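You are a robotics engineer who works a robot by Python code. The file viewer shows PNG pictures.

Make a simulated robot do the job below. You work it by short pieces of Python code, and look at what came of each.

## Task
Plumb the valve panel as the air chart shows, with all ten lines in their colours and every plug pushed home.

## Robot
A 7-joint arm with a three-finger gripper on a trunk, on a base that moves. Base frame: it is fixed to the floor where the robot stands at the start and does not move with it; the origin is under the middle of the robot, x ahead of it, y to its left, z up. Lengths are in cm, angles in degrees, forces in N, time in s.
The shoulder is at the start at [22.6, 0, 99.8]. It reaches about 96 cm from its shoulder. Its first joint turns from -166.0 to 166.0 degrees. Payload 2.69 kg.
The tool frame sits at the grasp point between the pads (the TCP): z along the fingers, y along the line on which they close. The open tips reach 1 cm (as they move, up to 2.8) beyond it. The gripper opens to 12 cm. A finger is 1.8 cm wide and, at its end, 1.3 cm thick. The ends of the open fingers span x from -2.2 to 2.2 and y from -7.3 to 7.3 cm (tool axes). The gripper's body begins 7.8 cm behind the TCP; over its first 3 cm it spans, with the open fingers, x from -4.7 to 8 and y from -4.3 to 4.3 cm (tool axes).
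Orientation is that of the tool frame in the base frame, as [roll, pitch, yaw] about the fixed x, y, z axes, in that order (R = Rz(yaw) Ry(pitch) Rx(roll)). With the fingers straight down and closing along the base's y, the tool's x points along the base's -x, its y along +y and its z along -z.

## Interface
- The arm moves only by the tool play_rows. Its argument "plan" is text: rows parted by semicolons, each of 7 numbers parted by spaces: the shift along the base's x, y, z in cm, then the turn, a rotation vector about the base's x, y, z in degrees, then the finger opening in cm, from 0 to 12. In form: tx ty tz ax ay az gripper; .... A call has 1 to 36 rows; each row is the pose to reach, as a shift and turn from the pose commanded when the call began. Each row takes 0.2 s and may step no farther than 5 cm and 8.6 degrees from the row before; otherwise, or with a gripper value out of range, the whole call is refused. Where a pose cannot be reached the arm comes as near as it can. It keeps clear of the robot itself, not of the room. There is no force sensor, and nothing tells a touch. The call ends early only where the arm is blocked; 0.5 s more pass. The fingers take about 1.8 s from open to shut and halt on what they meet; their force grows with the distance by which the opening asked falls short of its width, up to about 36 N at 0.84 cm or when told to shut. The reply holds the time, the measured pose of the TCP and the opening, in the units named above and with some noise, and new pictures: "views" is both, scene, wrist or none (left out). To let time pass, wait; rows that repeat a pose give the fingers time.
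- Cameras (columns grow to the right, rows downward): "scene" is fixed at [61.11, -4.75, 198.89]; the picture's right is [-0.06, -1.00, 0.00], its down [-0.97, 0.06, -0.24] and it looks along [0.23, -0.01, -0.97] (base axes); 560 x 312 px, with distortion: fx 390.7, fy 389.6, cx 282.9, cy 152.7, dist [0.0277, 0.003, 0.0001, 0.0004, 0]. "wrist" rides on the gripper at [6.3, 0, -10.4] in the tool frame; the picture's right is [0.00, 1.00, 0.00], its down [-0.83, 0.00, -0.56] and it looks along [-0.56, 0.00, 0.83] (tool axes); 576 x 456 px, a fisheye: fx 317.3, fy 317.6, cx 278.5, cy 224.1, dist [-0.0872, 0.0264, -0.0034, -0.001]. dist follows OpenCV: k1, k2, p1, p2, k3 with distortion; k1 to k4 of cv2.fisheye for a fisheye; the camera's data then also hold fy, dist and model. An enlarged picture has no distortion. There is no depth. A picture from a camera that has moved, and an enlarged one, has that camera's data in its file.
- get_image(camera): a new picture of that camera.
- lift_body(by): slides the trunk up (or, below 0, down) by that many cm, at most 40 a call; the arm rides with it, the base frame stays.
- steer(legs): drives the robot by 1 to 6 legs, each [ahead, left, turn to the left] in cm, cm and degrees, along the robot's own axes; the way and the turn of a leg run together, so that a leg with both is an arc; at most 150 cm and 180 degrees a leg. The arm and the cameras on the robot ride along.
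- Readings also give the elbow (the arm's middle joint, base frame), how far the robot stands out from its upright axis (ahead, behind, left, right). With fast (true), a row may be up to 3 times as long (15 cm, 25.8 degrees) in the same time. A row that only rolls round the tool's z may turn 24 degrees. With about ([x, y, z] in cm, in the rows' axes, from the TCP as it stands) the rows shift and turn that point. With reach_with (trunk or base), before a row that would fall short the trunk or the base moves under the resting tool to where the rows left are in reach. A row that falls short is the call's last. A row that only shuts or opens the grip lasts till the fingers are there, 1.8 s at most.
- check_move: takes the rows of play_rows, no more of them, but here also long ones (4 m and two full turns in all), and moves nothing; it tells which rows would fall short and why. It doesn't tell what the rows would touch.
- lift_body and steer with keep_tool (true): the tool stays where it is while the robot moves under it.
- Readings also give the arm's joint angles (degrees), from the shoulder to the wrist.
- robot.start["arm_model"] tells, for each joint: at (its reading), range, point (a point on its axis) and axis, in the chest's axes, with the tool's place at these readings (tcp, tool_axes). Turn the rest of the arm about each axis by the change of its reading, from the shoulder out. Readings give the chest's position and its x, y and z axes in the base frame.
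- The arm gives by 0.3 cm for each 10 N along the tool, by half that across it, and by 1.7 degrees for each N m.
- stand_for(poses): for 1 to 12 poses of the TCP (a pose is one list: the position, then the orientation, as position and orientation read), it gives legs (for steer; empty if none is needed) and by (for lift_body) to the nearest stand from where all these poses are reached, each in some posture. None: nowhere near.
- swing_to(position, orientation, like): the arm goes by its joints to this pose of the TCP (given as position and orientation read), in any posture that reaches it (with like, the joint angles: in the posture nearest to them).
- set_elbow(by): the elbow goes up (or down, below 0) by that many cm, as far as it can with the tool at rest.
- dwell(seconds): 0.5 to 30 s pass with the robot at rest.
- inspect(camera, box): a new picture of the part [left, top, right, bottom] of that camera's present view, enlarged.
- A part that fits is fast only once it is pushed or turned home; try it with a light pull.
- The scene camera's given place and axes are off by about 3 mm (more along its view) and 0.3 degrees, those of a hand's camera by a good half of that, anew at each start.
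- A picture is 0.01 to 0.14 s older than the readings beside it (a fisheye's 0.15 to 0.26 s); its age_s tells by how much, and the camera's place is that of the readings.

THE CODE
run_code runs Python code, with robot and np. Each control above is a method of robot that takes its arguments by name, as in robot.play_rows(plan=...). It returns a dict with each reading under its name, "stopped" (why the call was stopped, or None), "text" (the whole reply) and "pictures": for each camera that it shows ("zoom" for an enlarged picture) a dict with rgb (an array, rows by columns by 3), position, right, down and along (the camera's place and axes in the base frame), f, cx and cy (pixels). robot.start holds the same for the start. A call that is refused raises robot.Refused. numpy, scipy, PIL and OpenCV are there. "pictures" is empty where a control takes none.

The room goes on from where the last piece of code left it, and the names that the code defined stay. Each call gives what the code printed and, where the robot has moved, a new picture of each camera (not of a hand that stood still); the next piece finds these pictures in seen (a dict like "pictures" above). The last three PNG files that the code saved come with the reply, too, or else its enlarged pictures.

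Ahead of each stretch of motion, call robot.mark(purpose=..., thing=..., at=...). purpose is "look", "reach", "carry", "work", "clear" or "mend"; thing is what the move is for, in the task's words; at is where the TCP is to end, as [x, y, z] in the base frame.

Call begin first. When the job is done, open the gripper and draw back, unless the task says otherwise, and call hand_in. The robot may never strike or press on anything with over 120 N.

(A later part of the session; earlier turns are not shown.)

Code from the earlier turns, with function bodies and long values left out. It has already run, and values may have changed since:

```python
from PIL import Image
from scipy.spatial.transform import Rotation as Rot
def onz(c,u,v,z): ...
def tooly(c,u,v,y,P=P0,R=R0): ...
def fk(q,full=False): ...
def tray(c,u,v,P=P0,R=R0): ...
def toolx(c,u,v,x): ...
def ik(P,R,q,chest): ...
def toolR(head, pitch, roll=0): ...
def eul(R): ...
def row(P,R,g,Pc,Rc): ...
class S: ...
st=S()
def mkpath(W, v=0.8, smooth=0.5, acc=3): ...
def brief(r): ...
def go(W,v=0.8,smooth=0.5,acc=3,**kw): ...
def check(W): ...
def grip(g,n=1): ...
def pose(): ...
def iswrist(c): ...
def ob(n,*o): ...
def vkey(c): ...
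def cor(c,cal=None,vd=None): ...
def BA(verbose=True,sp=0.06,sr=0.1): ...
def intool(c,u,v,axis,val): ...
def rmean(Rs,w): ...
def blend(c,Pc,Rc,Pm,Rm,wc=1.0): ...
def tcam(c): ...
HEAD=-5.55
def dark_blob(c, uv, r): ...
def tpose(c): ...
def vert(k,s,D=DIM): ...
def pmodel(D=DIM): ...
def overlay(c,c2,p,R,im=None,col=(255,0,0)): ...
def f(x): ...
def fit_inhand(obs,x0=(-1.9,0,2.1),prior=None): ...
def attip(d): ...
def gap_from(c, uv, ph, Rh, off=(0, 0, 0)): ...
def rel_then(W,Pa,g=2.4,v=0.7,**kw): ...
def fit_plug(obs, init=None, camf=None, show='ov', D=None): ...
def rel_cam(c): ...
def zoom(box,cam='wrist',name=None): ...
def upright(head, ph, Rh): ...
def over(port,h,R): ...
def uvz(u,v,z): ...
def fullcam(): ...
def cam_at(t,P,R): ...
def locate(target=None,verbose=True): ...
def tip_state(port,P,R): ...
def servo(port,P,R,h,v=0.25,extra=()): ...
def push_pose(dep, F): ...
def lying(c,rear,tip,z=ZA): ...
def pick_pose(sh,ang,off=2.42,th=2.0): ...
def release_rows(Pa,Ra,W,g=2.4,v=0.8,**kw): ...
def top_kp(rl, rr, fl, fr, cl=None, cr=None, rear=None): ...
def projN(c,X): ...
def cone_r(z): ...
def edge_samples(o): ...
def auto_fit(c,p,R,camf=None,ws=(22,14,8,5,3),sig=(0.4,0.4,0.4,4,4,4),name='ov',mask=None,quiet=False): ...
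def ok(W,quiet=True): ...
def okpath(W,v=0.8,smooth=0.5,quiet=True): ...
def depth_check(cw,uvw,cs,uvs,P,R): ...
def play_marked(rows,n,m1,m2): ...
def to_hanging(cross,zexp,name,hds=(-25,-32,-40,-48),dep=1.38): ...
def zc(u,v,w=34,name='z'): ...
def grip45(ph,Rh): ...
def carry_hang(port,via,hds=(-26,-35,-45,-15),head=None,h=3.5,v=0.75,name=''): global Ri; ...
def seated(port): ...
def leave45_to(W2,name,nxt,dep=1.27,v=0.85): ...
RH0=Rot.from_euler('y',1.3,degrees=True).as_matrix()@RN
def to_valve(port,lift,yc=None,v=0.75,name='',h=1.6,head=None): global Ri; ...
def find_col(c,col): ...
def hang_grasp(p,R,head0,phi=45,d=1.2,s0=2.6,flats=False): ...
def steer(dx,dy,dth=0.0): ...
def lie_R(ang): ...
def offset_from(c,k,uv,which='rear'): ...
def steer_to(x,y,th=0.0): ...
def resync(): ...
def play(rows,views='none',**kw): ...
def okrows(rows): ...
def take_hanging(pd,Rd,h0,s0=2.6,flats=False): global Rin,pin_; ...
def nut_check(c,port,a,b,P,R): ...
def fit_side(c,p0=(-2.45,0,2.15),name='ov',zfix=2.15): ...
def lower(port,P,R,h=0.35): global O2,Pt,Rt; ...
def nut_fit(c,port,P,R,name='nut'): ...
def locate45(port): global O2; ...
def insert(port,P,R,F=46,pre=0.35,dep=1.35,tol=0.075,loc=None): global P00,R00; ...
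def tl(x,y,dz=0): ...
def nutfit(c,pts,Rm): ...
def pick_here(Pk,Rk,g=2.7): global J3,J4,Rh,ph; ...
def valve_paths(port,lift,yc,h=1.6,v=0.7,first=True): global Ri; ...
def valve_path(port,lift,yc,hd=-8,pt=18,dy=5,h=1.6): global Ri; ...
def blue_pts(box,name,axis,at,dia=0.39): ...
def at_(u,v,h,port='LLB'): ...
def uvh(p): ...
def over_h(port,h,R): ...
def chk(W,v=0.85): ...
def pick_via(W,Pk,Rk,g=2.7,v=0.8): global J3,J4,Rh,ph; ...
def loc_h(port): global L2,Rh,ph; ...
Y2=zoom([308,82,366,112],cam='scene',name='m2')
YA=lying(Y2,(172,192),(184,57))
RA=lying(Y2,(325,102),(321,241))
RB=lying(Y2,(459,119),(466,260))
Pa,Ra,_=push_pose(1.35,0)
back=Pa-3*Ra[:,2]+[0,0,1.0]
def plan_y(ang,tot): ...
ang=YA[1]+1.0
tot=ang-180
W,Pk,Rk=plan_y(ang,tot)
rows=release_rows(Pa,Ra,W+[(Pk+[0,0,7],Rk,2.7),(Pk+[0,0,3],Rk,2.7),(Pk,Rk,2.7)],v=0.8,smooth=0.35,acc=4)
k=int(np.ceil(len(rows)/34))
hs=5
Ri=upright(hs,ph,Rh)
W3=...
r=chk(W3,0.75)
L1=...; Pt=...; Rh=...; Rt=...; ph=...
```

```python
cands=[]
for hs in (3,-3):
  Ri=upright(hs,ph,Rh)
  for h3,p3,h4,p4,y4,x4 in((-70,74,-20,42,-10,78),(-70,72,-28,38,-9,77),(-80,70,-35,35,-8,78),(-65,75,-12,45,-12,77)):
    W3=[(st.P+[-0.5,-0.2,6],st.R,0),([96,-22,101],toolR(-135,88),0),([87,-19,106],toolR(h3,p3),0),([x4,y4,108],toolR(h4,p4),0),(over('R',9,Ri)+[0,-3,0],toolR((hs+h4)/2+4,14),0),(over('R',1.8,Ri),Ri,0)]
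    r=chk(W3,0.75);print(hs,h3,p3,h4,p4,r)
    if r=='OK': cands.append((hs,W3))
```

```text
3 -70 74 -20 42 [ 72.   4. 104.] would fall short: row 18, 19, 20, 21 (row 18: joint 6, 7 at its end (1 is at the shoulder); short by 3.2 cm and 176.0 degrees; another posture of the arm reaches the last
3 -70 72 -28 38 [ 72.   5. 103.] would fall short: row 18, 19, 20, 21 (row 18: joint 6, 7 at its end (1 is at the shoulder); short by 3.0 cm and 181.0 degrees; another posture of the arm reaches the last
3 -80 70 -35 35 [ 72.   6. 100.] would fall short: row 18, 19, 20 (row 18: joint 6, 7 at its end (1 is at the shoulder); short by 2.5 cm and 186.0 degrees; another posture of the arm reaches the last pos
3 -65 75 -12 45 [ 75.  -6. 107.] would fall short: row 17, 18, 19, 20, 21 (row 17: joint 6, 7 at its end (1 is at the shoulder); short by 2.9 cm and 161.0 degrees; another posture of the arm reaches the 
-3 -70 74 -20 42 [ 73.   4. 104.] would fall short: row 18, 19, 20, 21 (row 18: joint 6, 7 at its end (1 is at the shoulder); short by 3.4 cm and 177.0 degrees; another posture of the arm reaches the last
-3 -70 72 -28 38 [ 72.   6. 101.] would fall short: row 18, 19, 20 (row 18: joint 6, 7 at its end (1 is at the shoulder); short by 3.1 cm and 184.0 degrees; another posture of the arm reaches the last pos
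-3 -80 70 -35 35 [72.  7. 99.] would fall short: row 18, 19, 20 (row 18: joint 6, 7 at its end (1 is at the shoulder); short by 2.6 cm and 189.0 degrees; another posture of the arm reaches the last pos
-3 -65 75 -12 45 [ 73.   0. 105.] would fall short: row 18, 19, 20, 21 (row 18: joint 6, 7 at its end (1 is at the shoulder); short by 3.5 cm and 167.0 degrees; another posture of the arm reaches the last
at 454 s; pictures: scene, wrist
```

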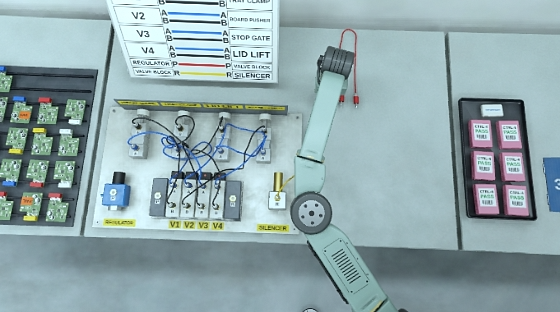

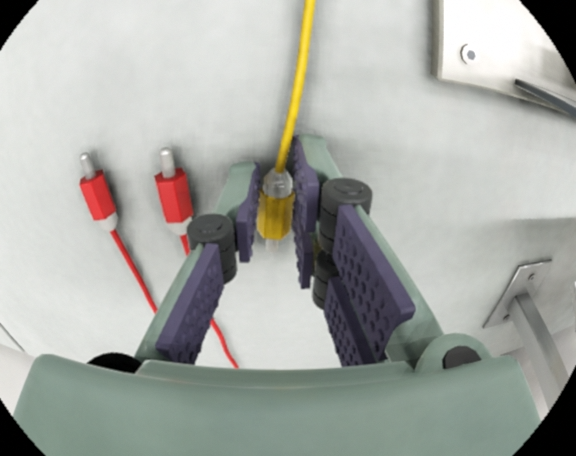

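```python
def plan_of(rows):
    out=[];prev=np.zeros(3)
    for P,R,g in rows:
        r=Rot.from_matrix(R@st.R.T).as_rotvec(degrees=True);n=np.linalg.norm(r)
        if n>90:
            r2=r*(1-360/n)
            if np.linalg.norm(r2-prev)<np.linalg.norm(r-prev): r=r2
        prev=r;out.append(' '.join('%.3f'%x for x in[*(np.array(P)-st.P),*r,g]))
    return ';'.join(out)
def chk(W,v=0.85):
    rows=mkpath(W,v);k=int(np.ceil(len(rows)/34));rr=rows[k-1::k]+[rows[-1]]
    t=robot.check_move(plan=plan_of(rr))['text']
    if 'every row' in t: return 'OK'
    import re;i=int(re.search(r'\(row (\d+)',t).group(1));return str(np.round(rr[i-1][0]))+' '+t[:170]
hs=5;Ri=upright(hs,ph,Rh)
W3=[(st.P+[-0.5,-0.2,6],st.R,0),([96,-22,101],toolR(hs+(tot-hs)*0.72,88),0),([88,-19,106],toolR(hs+(tot-hs)*0.38,76),0),([80,-9,109],toolR(hs+(tot-hs)*0.08,45),0),(over('R',9,Ri)+[0,-3,0],toolR(hs,14),0),(over('R',1.8,Ri),Ri,0)]
print(chk(W3,0.75),len(mkpath(W3,0.75)))
```

```text
OK 41
at 454 s; pictures: scene, wrist
```

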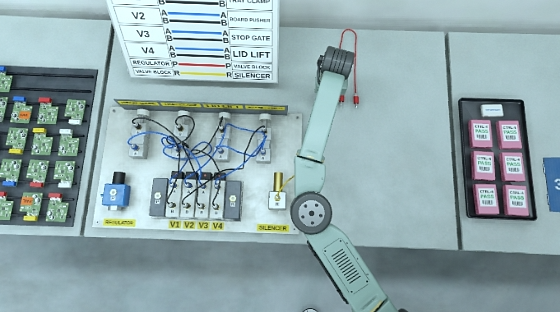

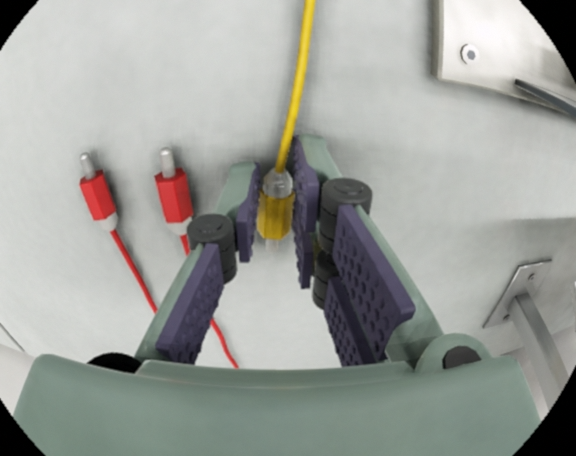

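```python
robot.mark(purpose='carry',thing='yellow line, plug to VALVE BLOCK R',at=[float(x) for x in over('R',0,Ri)])
go(W3,v=0.75)
L1=zoom([215,110,365,290],name='l1');ph,Rh=fit_side(L1,ph,name='ov',zfix=2.16)
Pt,Rt=locate('R');tip_state('R',Pt,Rt);M1=zoom([190,110,380,260],cam='scene',name='m1')
```

```text
t 458.3 P [ 88.62 -19.1  105.37] dP [-0.09  0.15 -0.18] dR [-0.16  0.09  0.26] gap 1.63 q [-64 109  71  83  63 101  46] elbow [ 55.  -3. 115.] stop None
t 462.9 P [ 72.04   6.28 100.17] dP [ 0.05 -1.35  3.11] dR [ 0.78  6.39 -0.17] gap 1.63 q [-120   41   54  130  102   60   11] elbow [28. -8. 76.] stop None
time: 462.9
position: [72.04, 6.28, 100.17]
orientation: [170.2, -82.7, 14.8]
finger_gap: 1.63
joint angles: [-119.8, 41.0, 53.9, 129.6, 102.1, 60.3, 11.3]
elbow: [27.51, -7.92, 76.21]
out of reach, approached as far as the arm can: row 18 (row 18: the arm would meet the robot's body; short by 0.9 cm and 2.0 degrees)
joints allow a turn about the tool's z of: [20.0, -180.0]
trunk travel left (down, up): [-59.9, 1.5]
robot x, y, heading: [14.78, -30.8, -0.4]
stands out: [60.0, 30.6, 41.0, 30.6]
chest position: [27.52, -31.08, 102.07]
chest axes: [[1.0, -0.0056, 0.0003], [0.0056, 1.0, 0.0001], [-0.0003, -0.0001, 1.0]]
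Traceback (most recent call last):
  File "code182", line 2, in <module>
    go(W3,v=0.75)
    ~~^^^^^^^^^^^
  File "code10", line 51, in go
    def go(W,v=0.8,smooth=0.5,acc=3,**kw): return play(mkpath(W,v,smooth,acc),**kw)
                                                  ~~~~^^^^^^^^^^^^^^^^^^^^^^^^^^^^^
  File "code92", line 12, in play
    raise RuntimeError('stopped or short')
RuntimeError: stopped or short
at 463 s; pictures: scene, wrist
```

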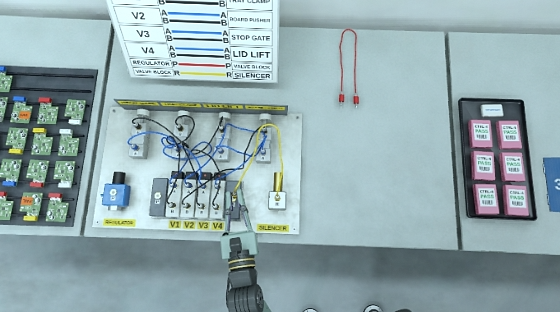

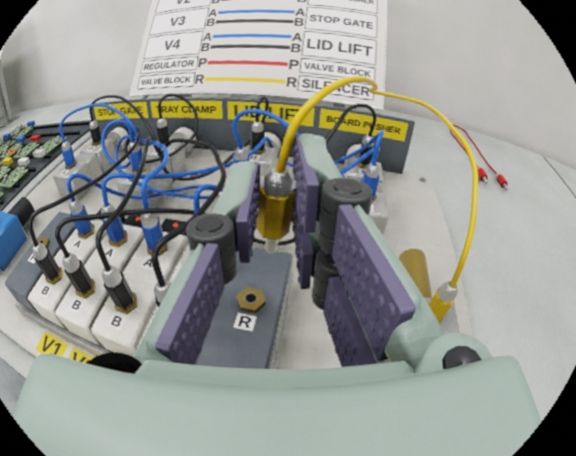

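```python
resync();st.g=0
L1=zoom([215,110,365,290],name='l1');ph,Rh=fit_side(L1,ph,name='ov',zfix=2.16)
for hs in (5,2,-1,-4,-7):
    Ri=upright(hs,ph,Rh)
    print(hs,chk([(over('R',3.0,Ri),Ri,0),(over('R',1.6,Ri),Ri,0),(over('R',-2.4,Ri),Ri,0),(over('R',-0.3,Ri)-3.5*Ri[:,2],Ri,2.4)],0.35))
```

```text
resync [ 0.02 -0.05  0.14]
fit [-2.51 -0.13  2.08] axis [57.12  4.35 -1.06] n 108 inl 106 med 0.53
side fit [-2.56 -0.13  2.16] [57.13  4.35 -0.89]
5 OK
2 OK
-1 OK
-4 OK
-7 OK
at 463 s; pictures: scene, wrist, l1.png, ov.png
```

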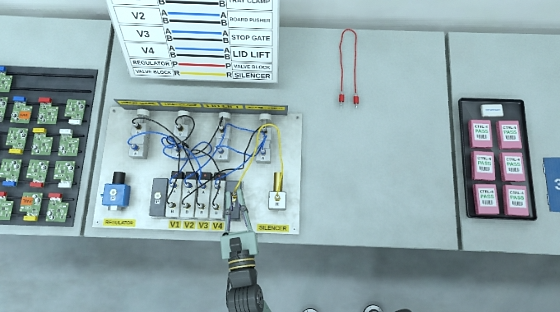

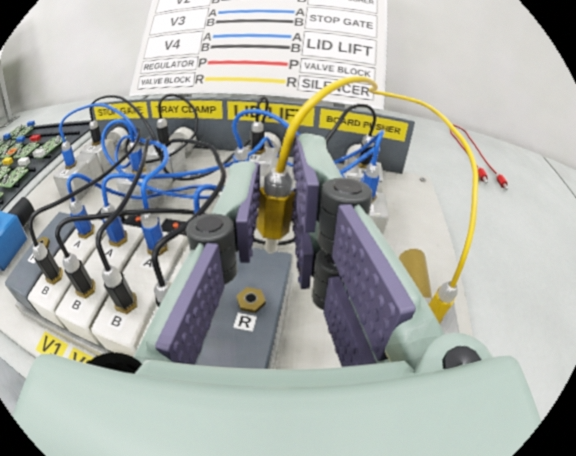

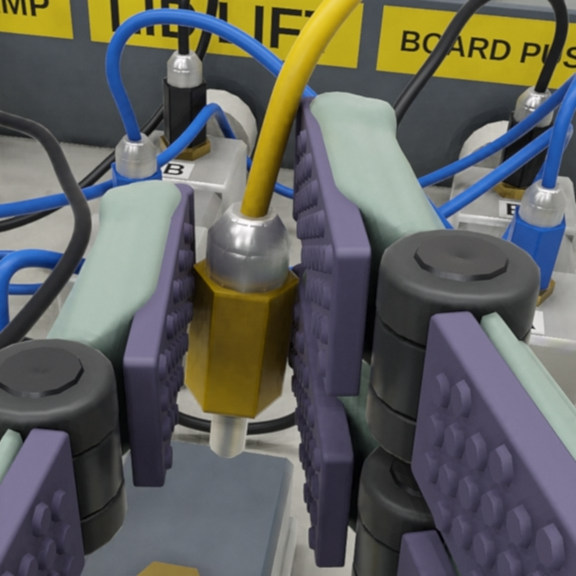

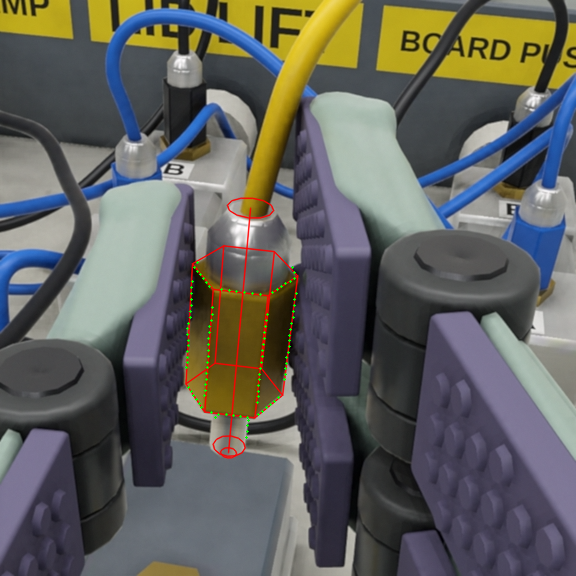

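```python
hs=2;Ri=upright(hs,ph,Rh)
robot.mark(purpose='carry',thing='yellow line, plug to VALVE BLOCK R',at=[float(x) for x in over('R',0,Ri)])
rows=mkpath([(over('R',3.0,Ri),Ri,0),(over('R',0.75,Ri),Ri,0)],0.35,0.3,2);play(rows+[rows[-1]])
L1=zoom([215,110,365,290],name='l1');ph,Rh=fit_side(L1,ph,name=None,zfix=2.16)
Pt,Rt=loc_h('R');M1=zoom([205,175,275,235],cam='scene',name='m1')
```

```text
t 465.1 P [71.89  7.71 95.8 ] dP [-0.09 -0.05 -0.22] dR [-0.23  0.14 -0.24] gap 1.63 q [-115   27   46  124   97   64   27] elbow [ 32. -14.  71.] stop None
fit [-2.48 -0.16  2.04] axis [57.02  5.53 -0.98] n 105 inl 102 med 0.44
side fit [-2.55 -0.17  2.16] [57.03  5.53 -0.86]
holes {'R': 0.0} 
 true-cmd [ 0.03 -0.01  0.03] [-0.1   0.07 -0.12]
tip-port [0.02 0.04 0.78] axis [ 0.14 -1.07]
at 465 s; pictures: scene, wrist, l1.png, l2.png, m1.png
```

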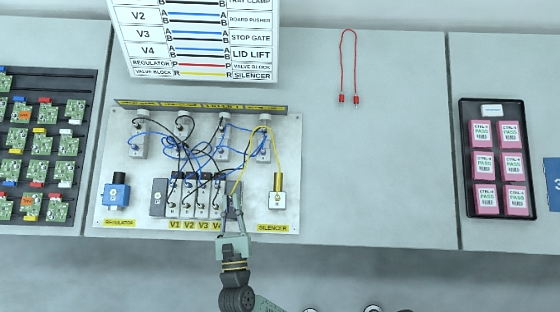

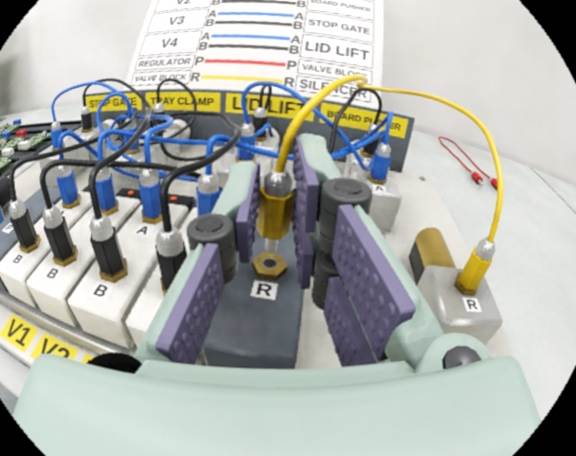

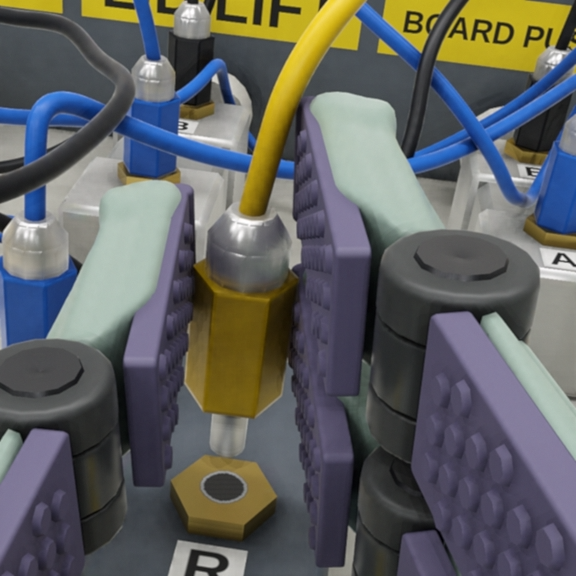

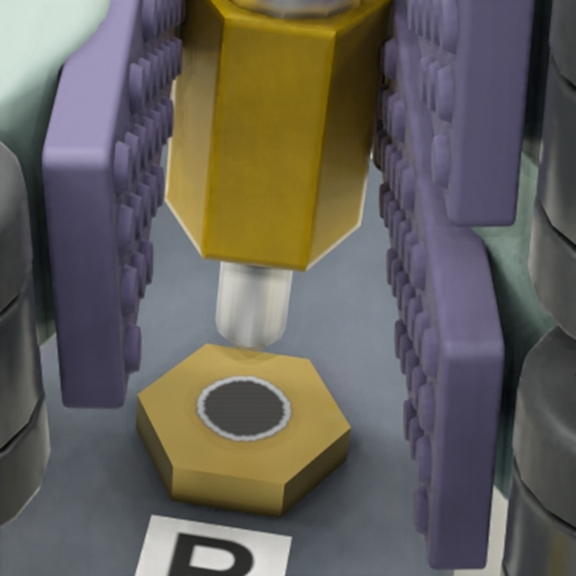

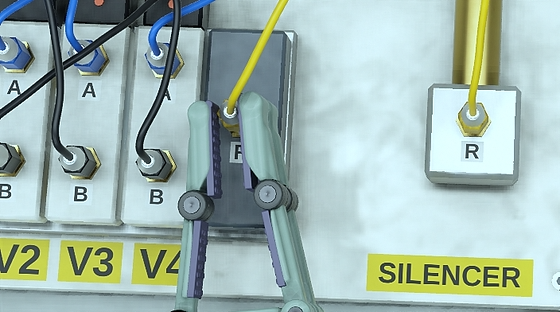

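```python
r=insert('R',Pt,Rt,F=44,loc=loc_h);print(r)
seated('R');L3=zoom([235,195,320,290],name='l3');L1=zoom([215,110,365,290],name='l1');fit_side(L1,ph,name=None,zfix=2.16)
```

```text
t 466.1 P [71.93  7.82 94.66] dP [-0.02  0.03  0.14] dR [-0.21 -0.34 -0.02] gap 1.63 q [-115   24   47  124   97   64   29] elbow [ 33. -14.  70.] stop None
depth by readings 0.62
t 467.4 P [71.95  7.78 93.87] dP [-0.01 -0.01  0.64] dR [-0.1  -1.52 -0.02] gap 1.63 q [-116   23   47  123   97   64   30] elbow [ 33. -15.  70.] stop None
True
holes {} 
 true-cmd [-0.04  0.05  0.47] [-0.02 -1.    0.05]
tip-port [-0.09  0.07 -1.59] axis [ 0.52 -0.08]
shoulder in tool if seated [-2.3  -0.07  2.23] fit [-2.55 -0.17  2.16]
fit [-2.19 -0.06  1.52] axis [57.23  2.72 -0.99] n 104 inl 100 med 0.43
side fit [-2.59 -0.06  2.16] [57.23  2.73 -0.87]
at 467 s; pictures: scene, wrist, l3.png, l1.png
```

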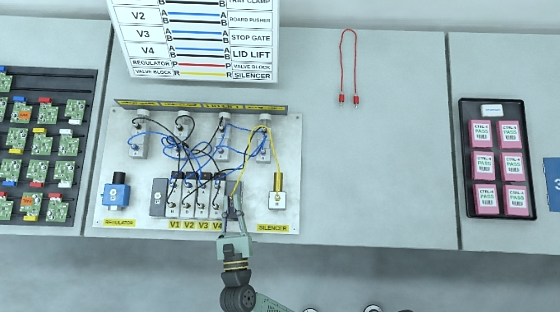

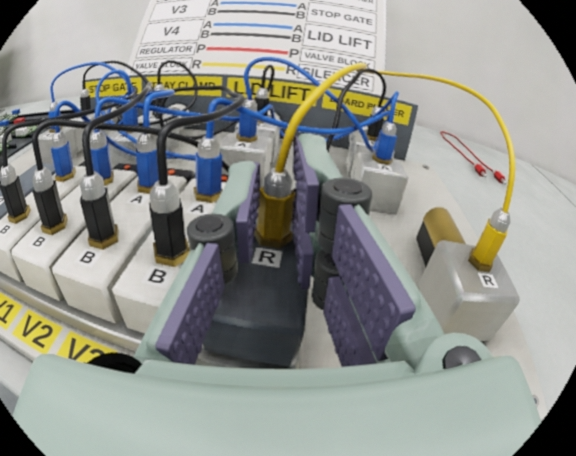

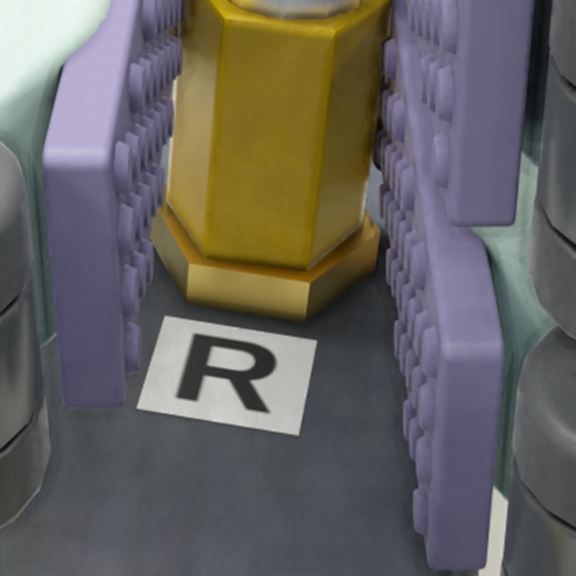

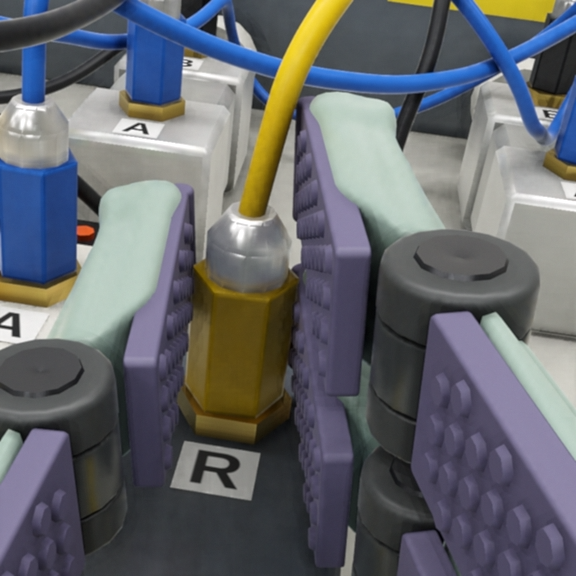

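```python
Y2=zoom([308,82,366,112],cam='scene',name='m2')
Pk,Rk=pick_pose(RA[0],RA[1],off=2.33);print(Pk,RA[1]-180)
Pa,Ra,_=push_pose(1.42,0);back=Pa-3.5*Ra[:,2]+[0,0,1.0]
W=[(back,Ra,2.4),([67.5,6,104],toolR(-2,18),2.7),([76,-7,110],toolR(-6,48),2.7),([89,-20,105],toolR(-7,80),2.7)]
lift=[(Pk+[0,0,6],Rk,0),([96,-28,113],toolR(-15,62),0),([86,-26,134],toolR(-10,32,8),0),([64,-18,139],toolR(-4,24,12),0)]
print(chk(W+[(Pk+[0,0,7],Rk,2.7),(Pk,Rk,2.7)]+lift))
M1=zoom([190,110,380,260],cam='scene',name='m1')
```

```text
[104.5  -25.87  88.9 ] -7.043031859455311
OK
at 467 s; pictures: scene, wrist, m2.png, m1.png
```

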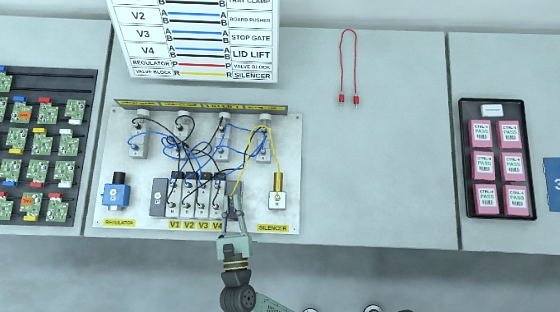

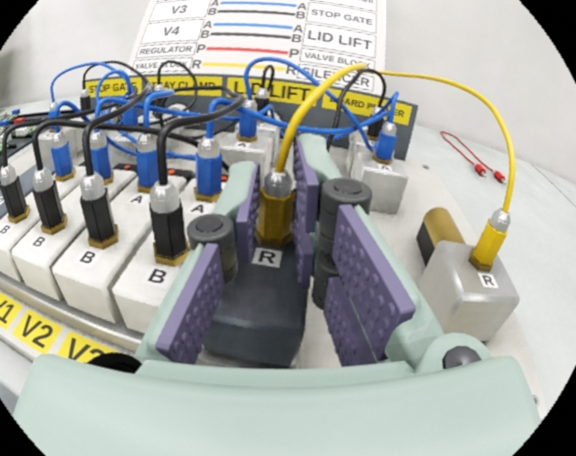

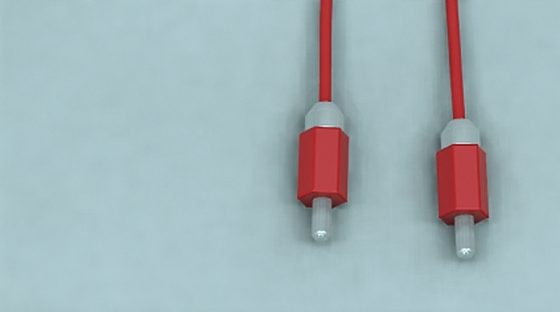

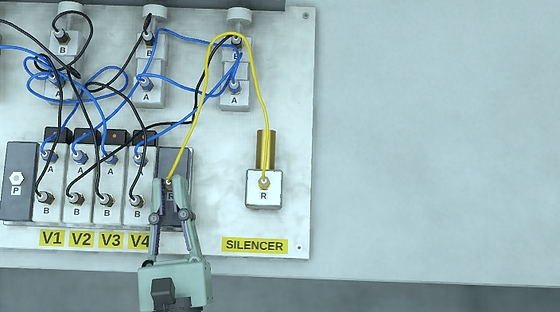

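```python
rows=release_rows(Pa,Ra,W+[(Pk+[0,0,7],Rk,2.7),(Pk+[0,0,3],Rk,2.7),(Pk,Rk,2.7)],g=2.3,v=0.8,smooth=0.35,acc=4)
print(len(rows))
if 'every row' in robot.check_move(plan=plan_of(rows[1::2]+[rows[-1]]))['text']:
    play_marked(rows,4,dict(purpose='clear',thing='yellow line, plug in the valve block',at=[float(x) for x in back]),dict(purpose='reach',thing='red line, first plug',at=[float(x) for x in Pk]))
    J3=zoom([215,110,365,260],name='j3');p_,R_=fit_side(J3,(-2.55,0,2.35),name=None)
    if abs(p_[0]+2.38)<0.16 and abs(p_[1])<0.4:
        grip(0.0);J4=zoom([215,110,365,260],name='j4');ph,Rh=fit_side(J4,name='ov')
```

```text
28
t 468.4 P [71.93  7.67 93.71] dP [-0.02 -0.12 -0.11] dR [-0.59  0.14  0.27] gap 2.24 q [-116   23   47  124   97   65   29] elbow [ 33. -15.  70.] stop None
t 473.6 P [104.45 -25.87  88.86] dP [-0.05  0.   -0.04] dR [-0.08  0.21  0.35] gap 2.62 q [-29  98  88  48  84  99 -13] elbow [ 71. -17. 108.] stop None
fit [-2.36 -0.    2.58] axis [57.27  0.06 -1.95] n 97 inl 94 med 0.26
side fit [-2.12  0.    2.15] [57.29  0.06 -1.2 ]
at 474 s; pictures: scene, wrist, j3.png
```

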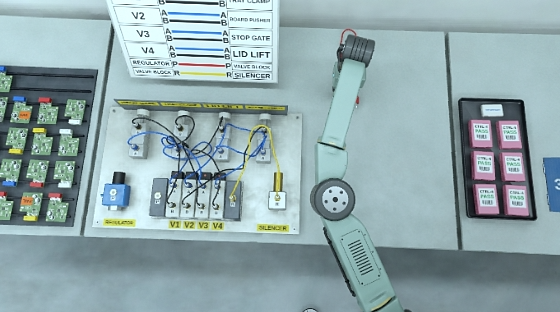

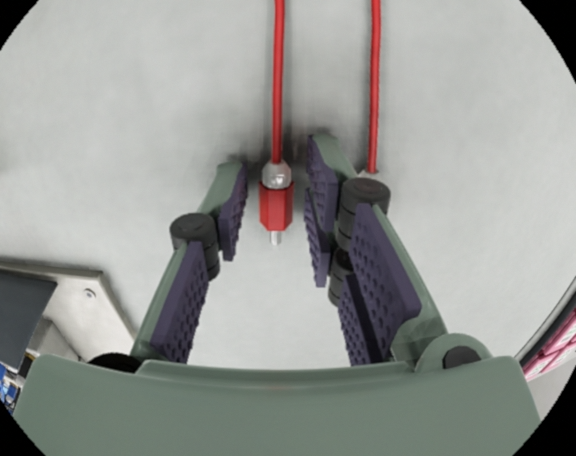

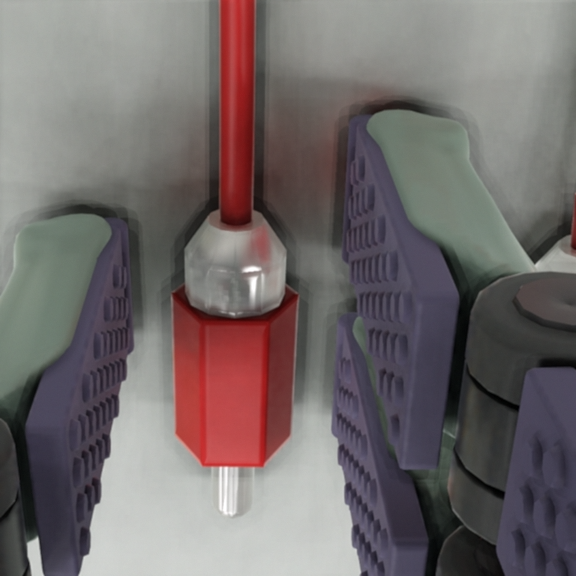

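```python
robot.dwell(seconds=0.5)
J3=zoom([215,110,365,260],name='j3');p_,R_=fit_side(J3,(-2.4,0,2.2),name=None)
if -2.5<p_[0]<-2.22 and abs(p_[1])<0.4:
    grip(0.0);J4=zoom([215,110,365,260],name='j4');ph,Rh=fit_side(J4,name='ov')
```

```text
fit [-2.42 -0.02  2.4 ] axis [57.29  0.41  0.99] n 96 inl 89 med 0.30
side fit [-2.25 -0.02  2.13] [57.3   0.41 -0.18]
t 475.0 P [104.36 -25.88  88.82] dP [-0.14 -0.01 -0.08] dR [-0.2   0.02  0.25] gap 1.6 q [-29  98  88  48  84  99 -13] elbow [ 71. -17. 108.] stop None
fit [-2.37  0.01  2.27] axis [57.3   0.28  0.67] n 107 inl 106 med 0.29
side fit [-2.28  0.01  2.14] [57.3   0.28 -0.29]
at 475 s; pictures: scene, wrist, j3.png, j4.png, ov.png
```

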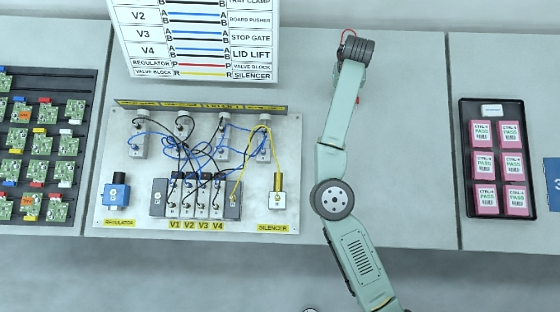

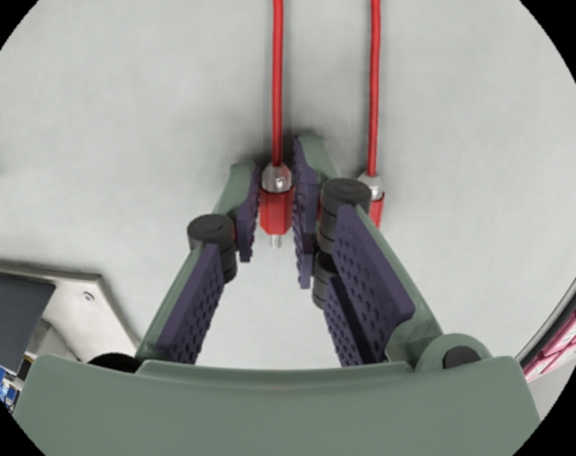

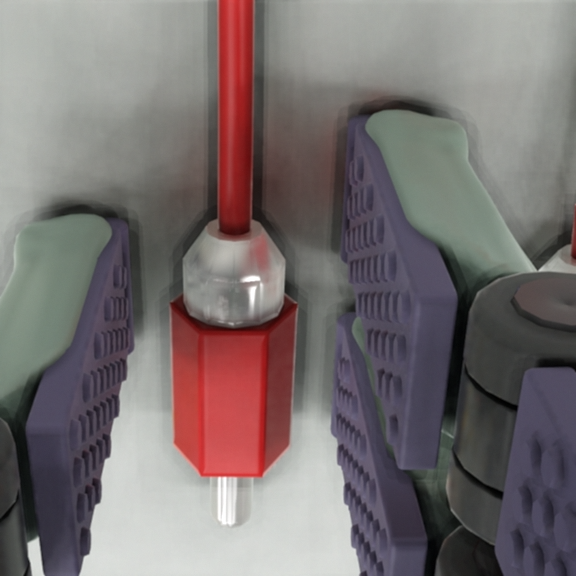

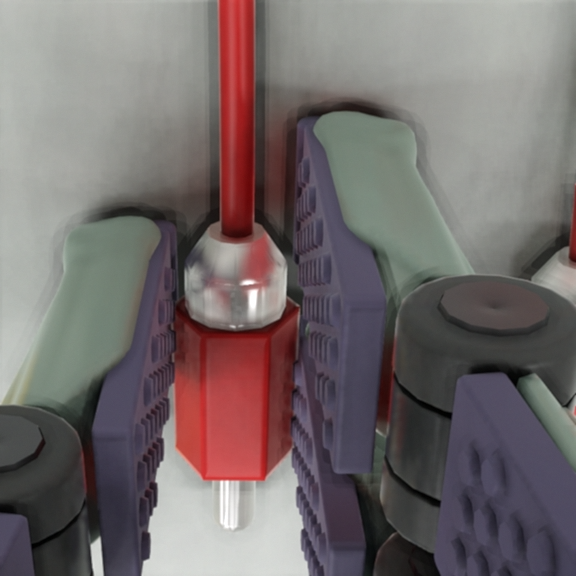

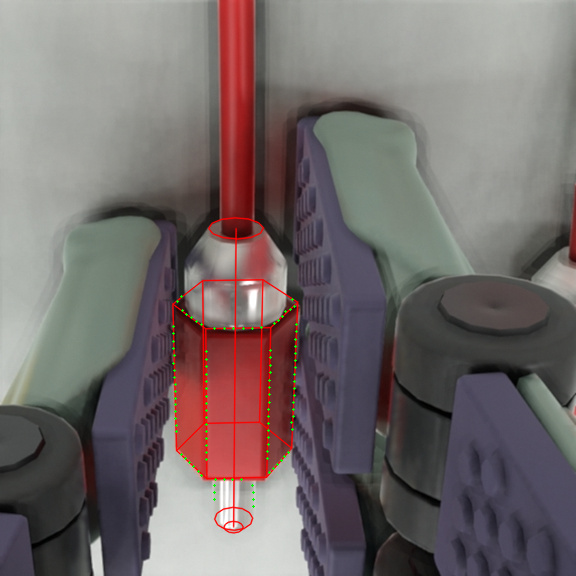

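```python
Pn=st.P+st.R@np.array([0.17,0,0]);Pn[2]=st.P[2]
robot.mark(purpose='mend',thing='red line, first plug, grip farther back',at=[float(x) for x in Pn])
play([(st.P,st.R,2.2),(Pn,st.R,2.2),(Pn,st.R,2.2),(Pn,st.R,0.0)])
J4=zoom([215,110,365,260],name='j4');ph,Rh=fit_side(J4,name=None)
lift=[(st.P+[0,0,6],st.R,0),([96,-28,113],toolR(-15,62),0),([86,-26,134],toolR(-10,32,8),0),([64,-18,139],toolR(-4,24,12),0)]
sh_=np.array([2-14.78,0+30.8,0]);Ri=upright(HEAD,ph,Rh)
Wv=valve_path('REG',[],29)
print([np.round(w[0],1) for w in Wv])
print(chk(lift+[(np.array(p)-sh_,R,g) for p,R,g in Wv],0.65))
```

```text
t 476.9 P [104.72 -26.03  88.92] dP [ 0.05 -0.14  0.02] dR [ 0.08 -0.21  0.34] gap 1.6 q [-28  98  88  47  85  99 -13] elbow [ 71. -18. 108.] stop None
fit [-2.61  0.01  2.29] axis [57.3   0.2   0.41] n 107 inl 106 med 0.28
side fit [-2.51  0.01  2.14] [57.3   0.2  -0.38]
[array([ 57.3,  29.7, 136. ]), array([ 55.3,  32.7, 130. ]), array([ 55.8,  33.7, 121. ]), array([ 70.3,  30.7, 107. ]), array([ 73.7,  35.6, 101.2]), array([75.7, 40.6, 96.8])]
OK
at 477 s; pictures: scene, wrist, j4.png
```

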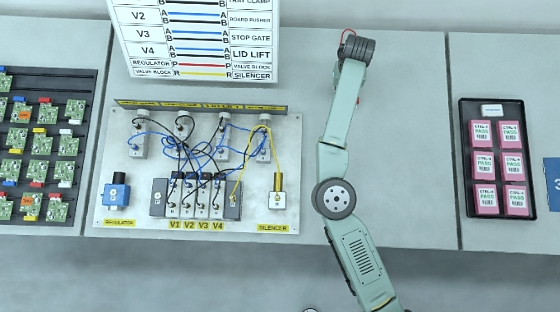

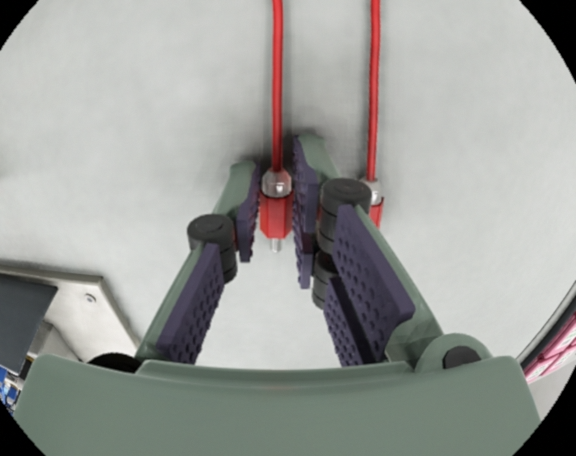

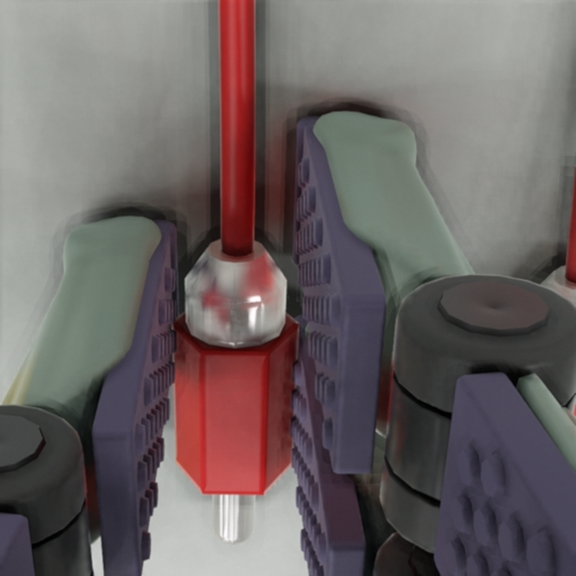

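```python
robot.mark(purpose='carry',thing='red line, plug to REGULATOR P',at=[float(x) for x in over('REG',0,Ri)])
go(lift,v=0.65)
M1=zoom([230,150,420,312],cam='scene',name='m1')
```

```text
t 482.6 P [ 63.91 -17.99 138.9 ] dP [-0.09  0.01 -0.1 ] dR [-0.46  0.31 -0.21] gap 1.6 q [-92 110   8 106  74  99 -23] elbow [ 37.   2. 118.] stop None
at 484 s; pictures: scene, wrist, m1.png
```

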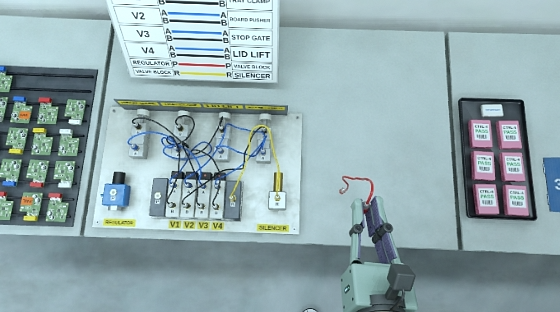

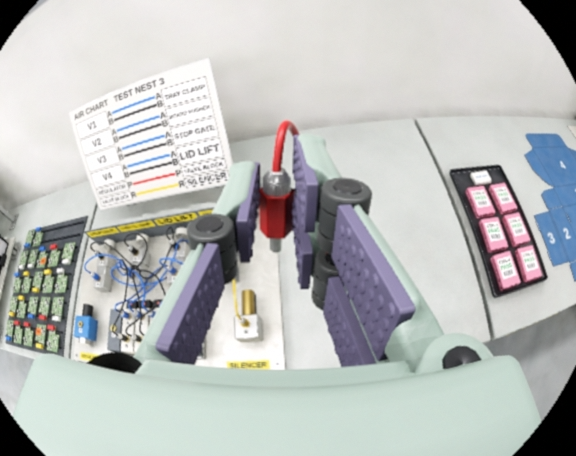

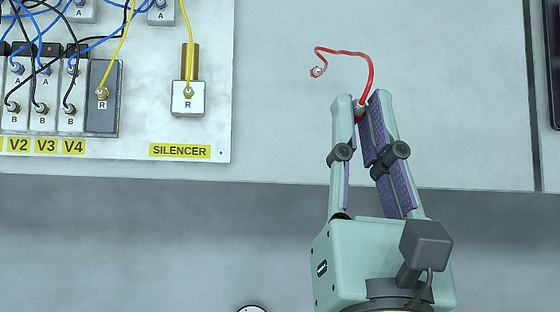

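```python
import time
ims=[]
for i in range(4):
    time.sleep(0.25)
    Z=zoom([305,160,395,215],cam='scene');ims.append(Z['rgb'])
    im=Z['rgb'].astype(float);m=(im[...,0]>im[...,1]+40)&(im[...,0]>im[...,2]+40);vs,us=np.where(m[:,:330])
    j=us<us.min()+30;print(onz(cor(Z),us[j].mean(),vs[j].mean(),96))
Image.fromarray(np.vstack([np.hstack(ims[:2]),np.hstack(ims[2:])])).save('sw.png')
```

```text
[ 71.77 -20.45  96.  ]
[ 71.46 -20.34  96.  ]
[ 71.47 -20.34  96.  ]
[ 71.47 -20.34  96.  ]
at 487 s; pictures: sw.png
```

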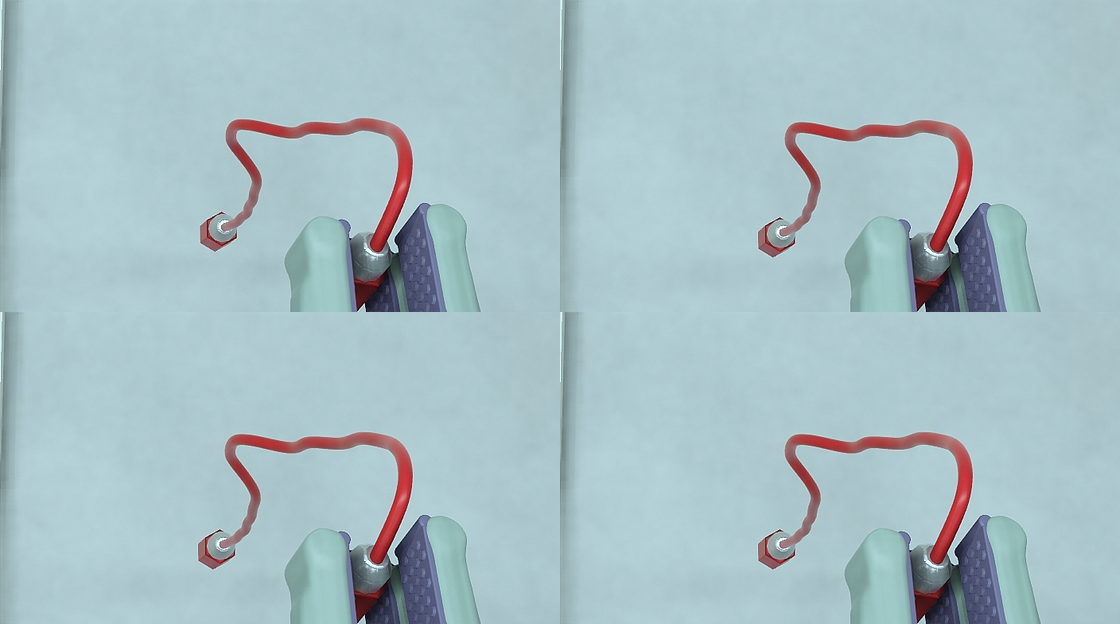

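```python
steer_to(2,0);resync()
Ri=upright(HEAD,ph,Rh)
Wv=valve_path('REG',[],29)
for i in range(3): Wv[i]=(np.array(Wv[i][0])+[-1.5,0,0],Wv[i][1],0)
print(st.P,chk(Wv,0.65))
M1=zoom([80,130,290,312],cam='scene',name='m1')
```

```text
base [ 14.78 -30.8   -0.4 ] -> [ 2.08  0.65 -0.3 ] stopped None
t 490.2 P [ 51.12  13.48 138.91] dP [-0.16 -0.06 -0.09] dR [-0.01  0.27  0.3 ] gap 1.6 q [-92 110   8 106  74  99 -23] elbow [ 24.  33. 118.] stop None
resync [-0.14  0.03 -0.05]
[ 51.14  13.57 139.03] OK
at 491 s; pictures: scene, wrist, m1.png
```

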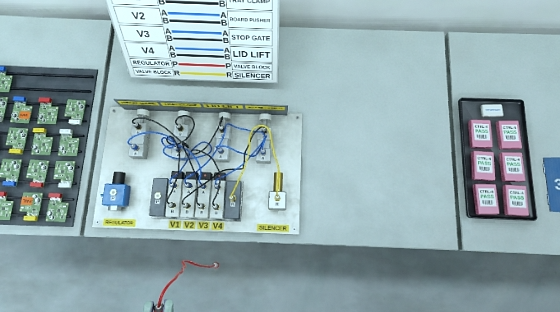

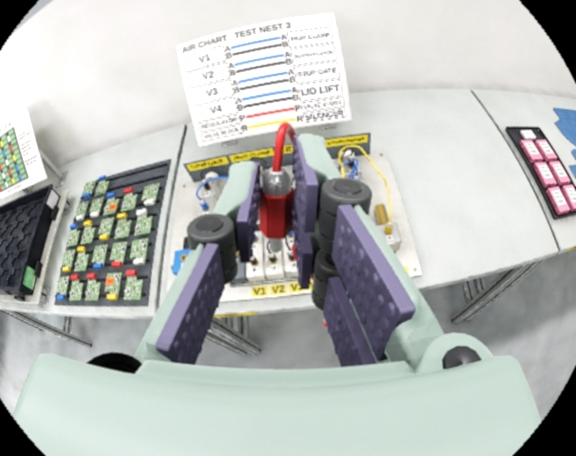

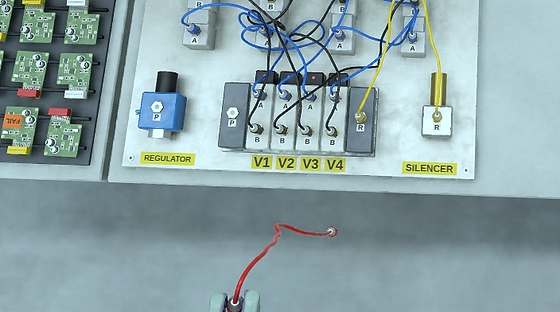

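```python
Wv[0]=(np.array([53,26,137]),Wv[0][1],0);Wv[-1]=(over('REG',1.2,Ri),Ri,0)
r=chk(Wv,0.65);print(r)
if r=='OK':
    rows=mkpath(Wv,0.65);play(rows+[rows[-1]])
    L1=zoom([215,110,365,290],name='l1');ph,Rh=fit_side(L1,ph,name=None,zfix=2.16)
    Pt,Rt=loc_h('REG');M3=zoom([80,160,230,270],cam='scene',name='m3')
```

```text
OK
t 496.5 P [75.62 40.56 96.33] dP [-0.09 -0.05 -0.07] dR [-0.18 -0.03 -0.05] gap 1.6 q [-81  36  30 102 101  58  38] elbow [31. 23. 75.] stop None
fit [-2.57 -0.01  2.14] axis [57.24  1.04  2.46] n 106 inl 106 med 0.41
side fit [-2.54 -0.01  2.13] [57.29  1.04  0.34]
holes {'REG': 0.0, 'P': 0.0} 
 true-cmd [-0.12  0.07 -0.05] [-0.12 -0.02 -0.02]
tip-port [-0.14  0.1   1.12] axis [ 0.61 -0.79]
at 498 s; pictures: scene, wrist, l1.png, l2.png, m3.png
```

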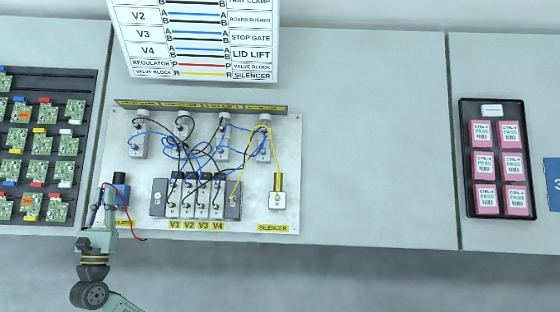

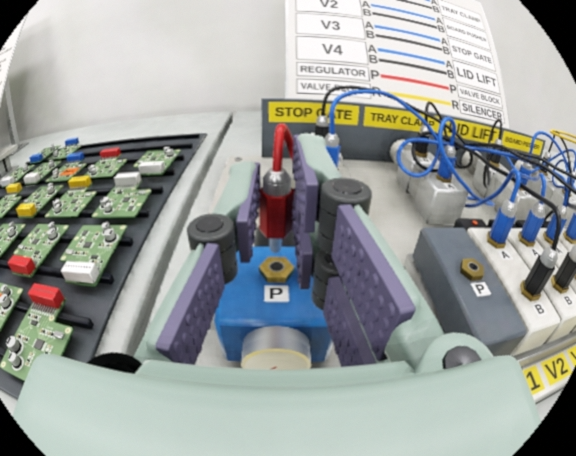

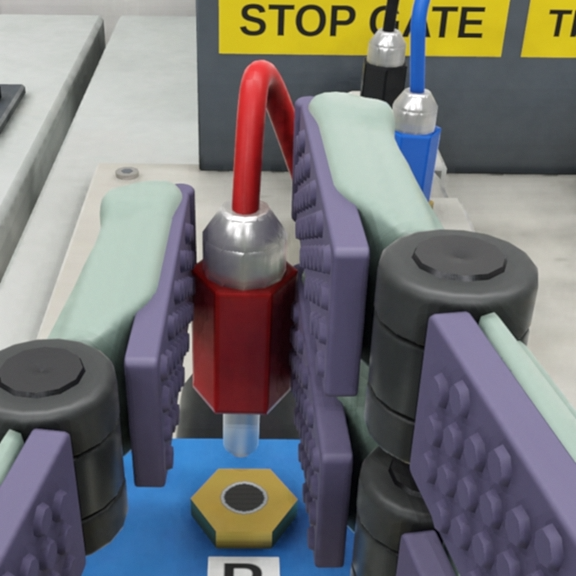

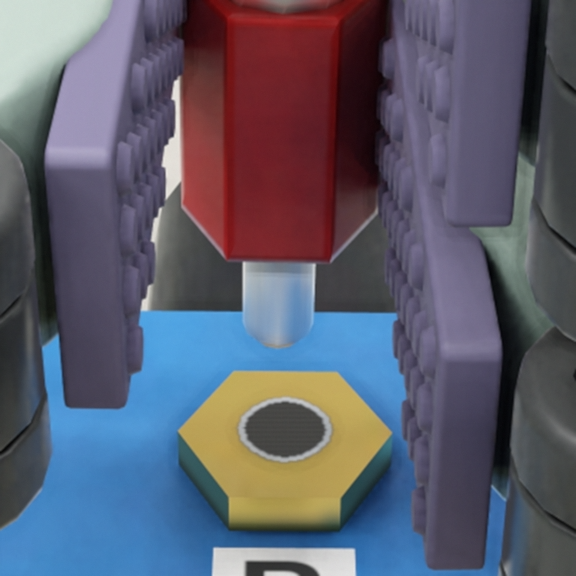

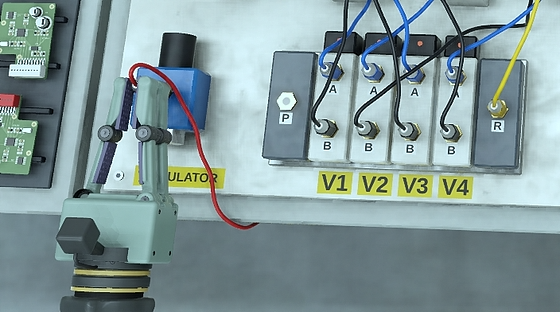

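```python
r=insert('REG',Pt,Rt,F=44,loc=loc_h);print(r)
seated('REG');L3=zoom([235,195,320,290],name='l3');M3=zoom([80,160,230,270],cam='scene',name='m3')
```

```text
t 498.4 P [75.9  40.72 95.33] dP [ 0.09  0.15 -0.27] dR [0.05 0.17 0.15] gap 1.6 q [-80  35  30 101 100  58  39] elbow [31. 23. 74.] stop None
holes {'REG': 0.0, 'P': 0.01} 
 true-cmd [-0.01  0.11 -0.08] [0.09 0.15 0.01]
tip-port [0.1  0.06 0.31] axis [ 0.17 -0.22]
t 499.6 P [75.8  40.55 95.49] dP [ 0.09  0.04 -0.15] dR [0.15 0.21 0.15] gap 1.6 q [-80  35  30 102 100  58  39] elbow [31. 23. 74.] stop None
holes {'REG': 0.0, 'P': 0.01} 
 true-cmd [-0.03  0.16 -0.09] [0.16 0.12 0.03]
tip-port [-0.02  0.05  0.34] axis [ 0.15 -0.29]
t 500.6 P [75.64 40.47 94.84] dP [-0.09  0.01  0.25] dR [-0.18 -0.12  0.15] gap 1.6 q [-81  34  30 102 100  58  40] elbow [30. 22. 74.] stop None
depth by readings 0.41
t 501.7 P [75.76 40.53 93.86] dP [0.04 0.07 0.56] dR [ 0.05 -0.84  0.15] gap 1.6 q [-81  34  30 101 100  58  40] elbow [30. 22. 74.] stop None
True
holes {'P': 0.01} 
 true-cmd [0.04 0.02 0.53] [-0.01 -0.56  0.15]
tip-port [ 0.   -0.13 -1.42] axis [ 1.06 -0.29]
shoulder in tool if seated [-2.45 -0.15  2.09] fit [-2.54 -0.01  2.13]
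at 502 s; pictures: scene, wrist, l2.png, l3.png, m3.png
```

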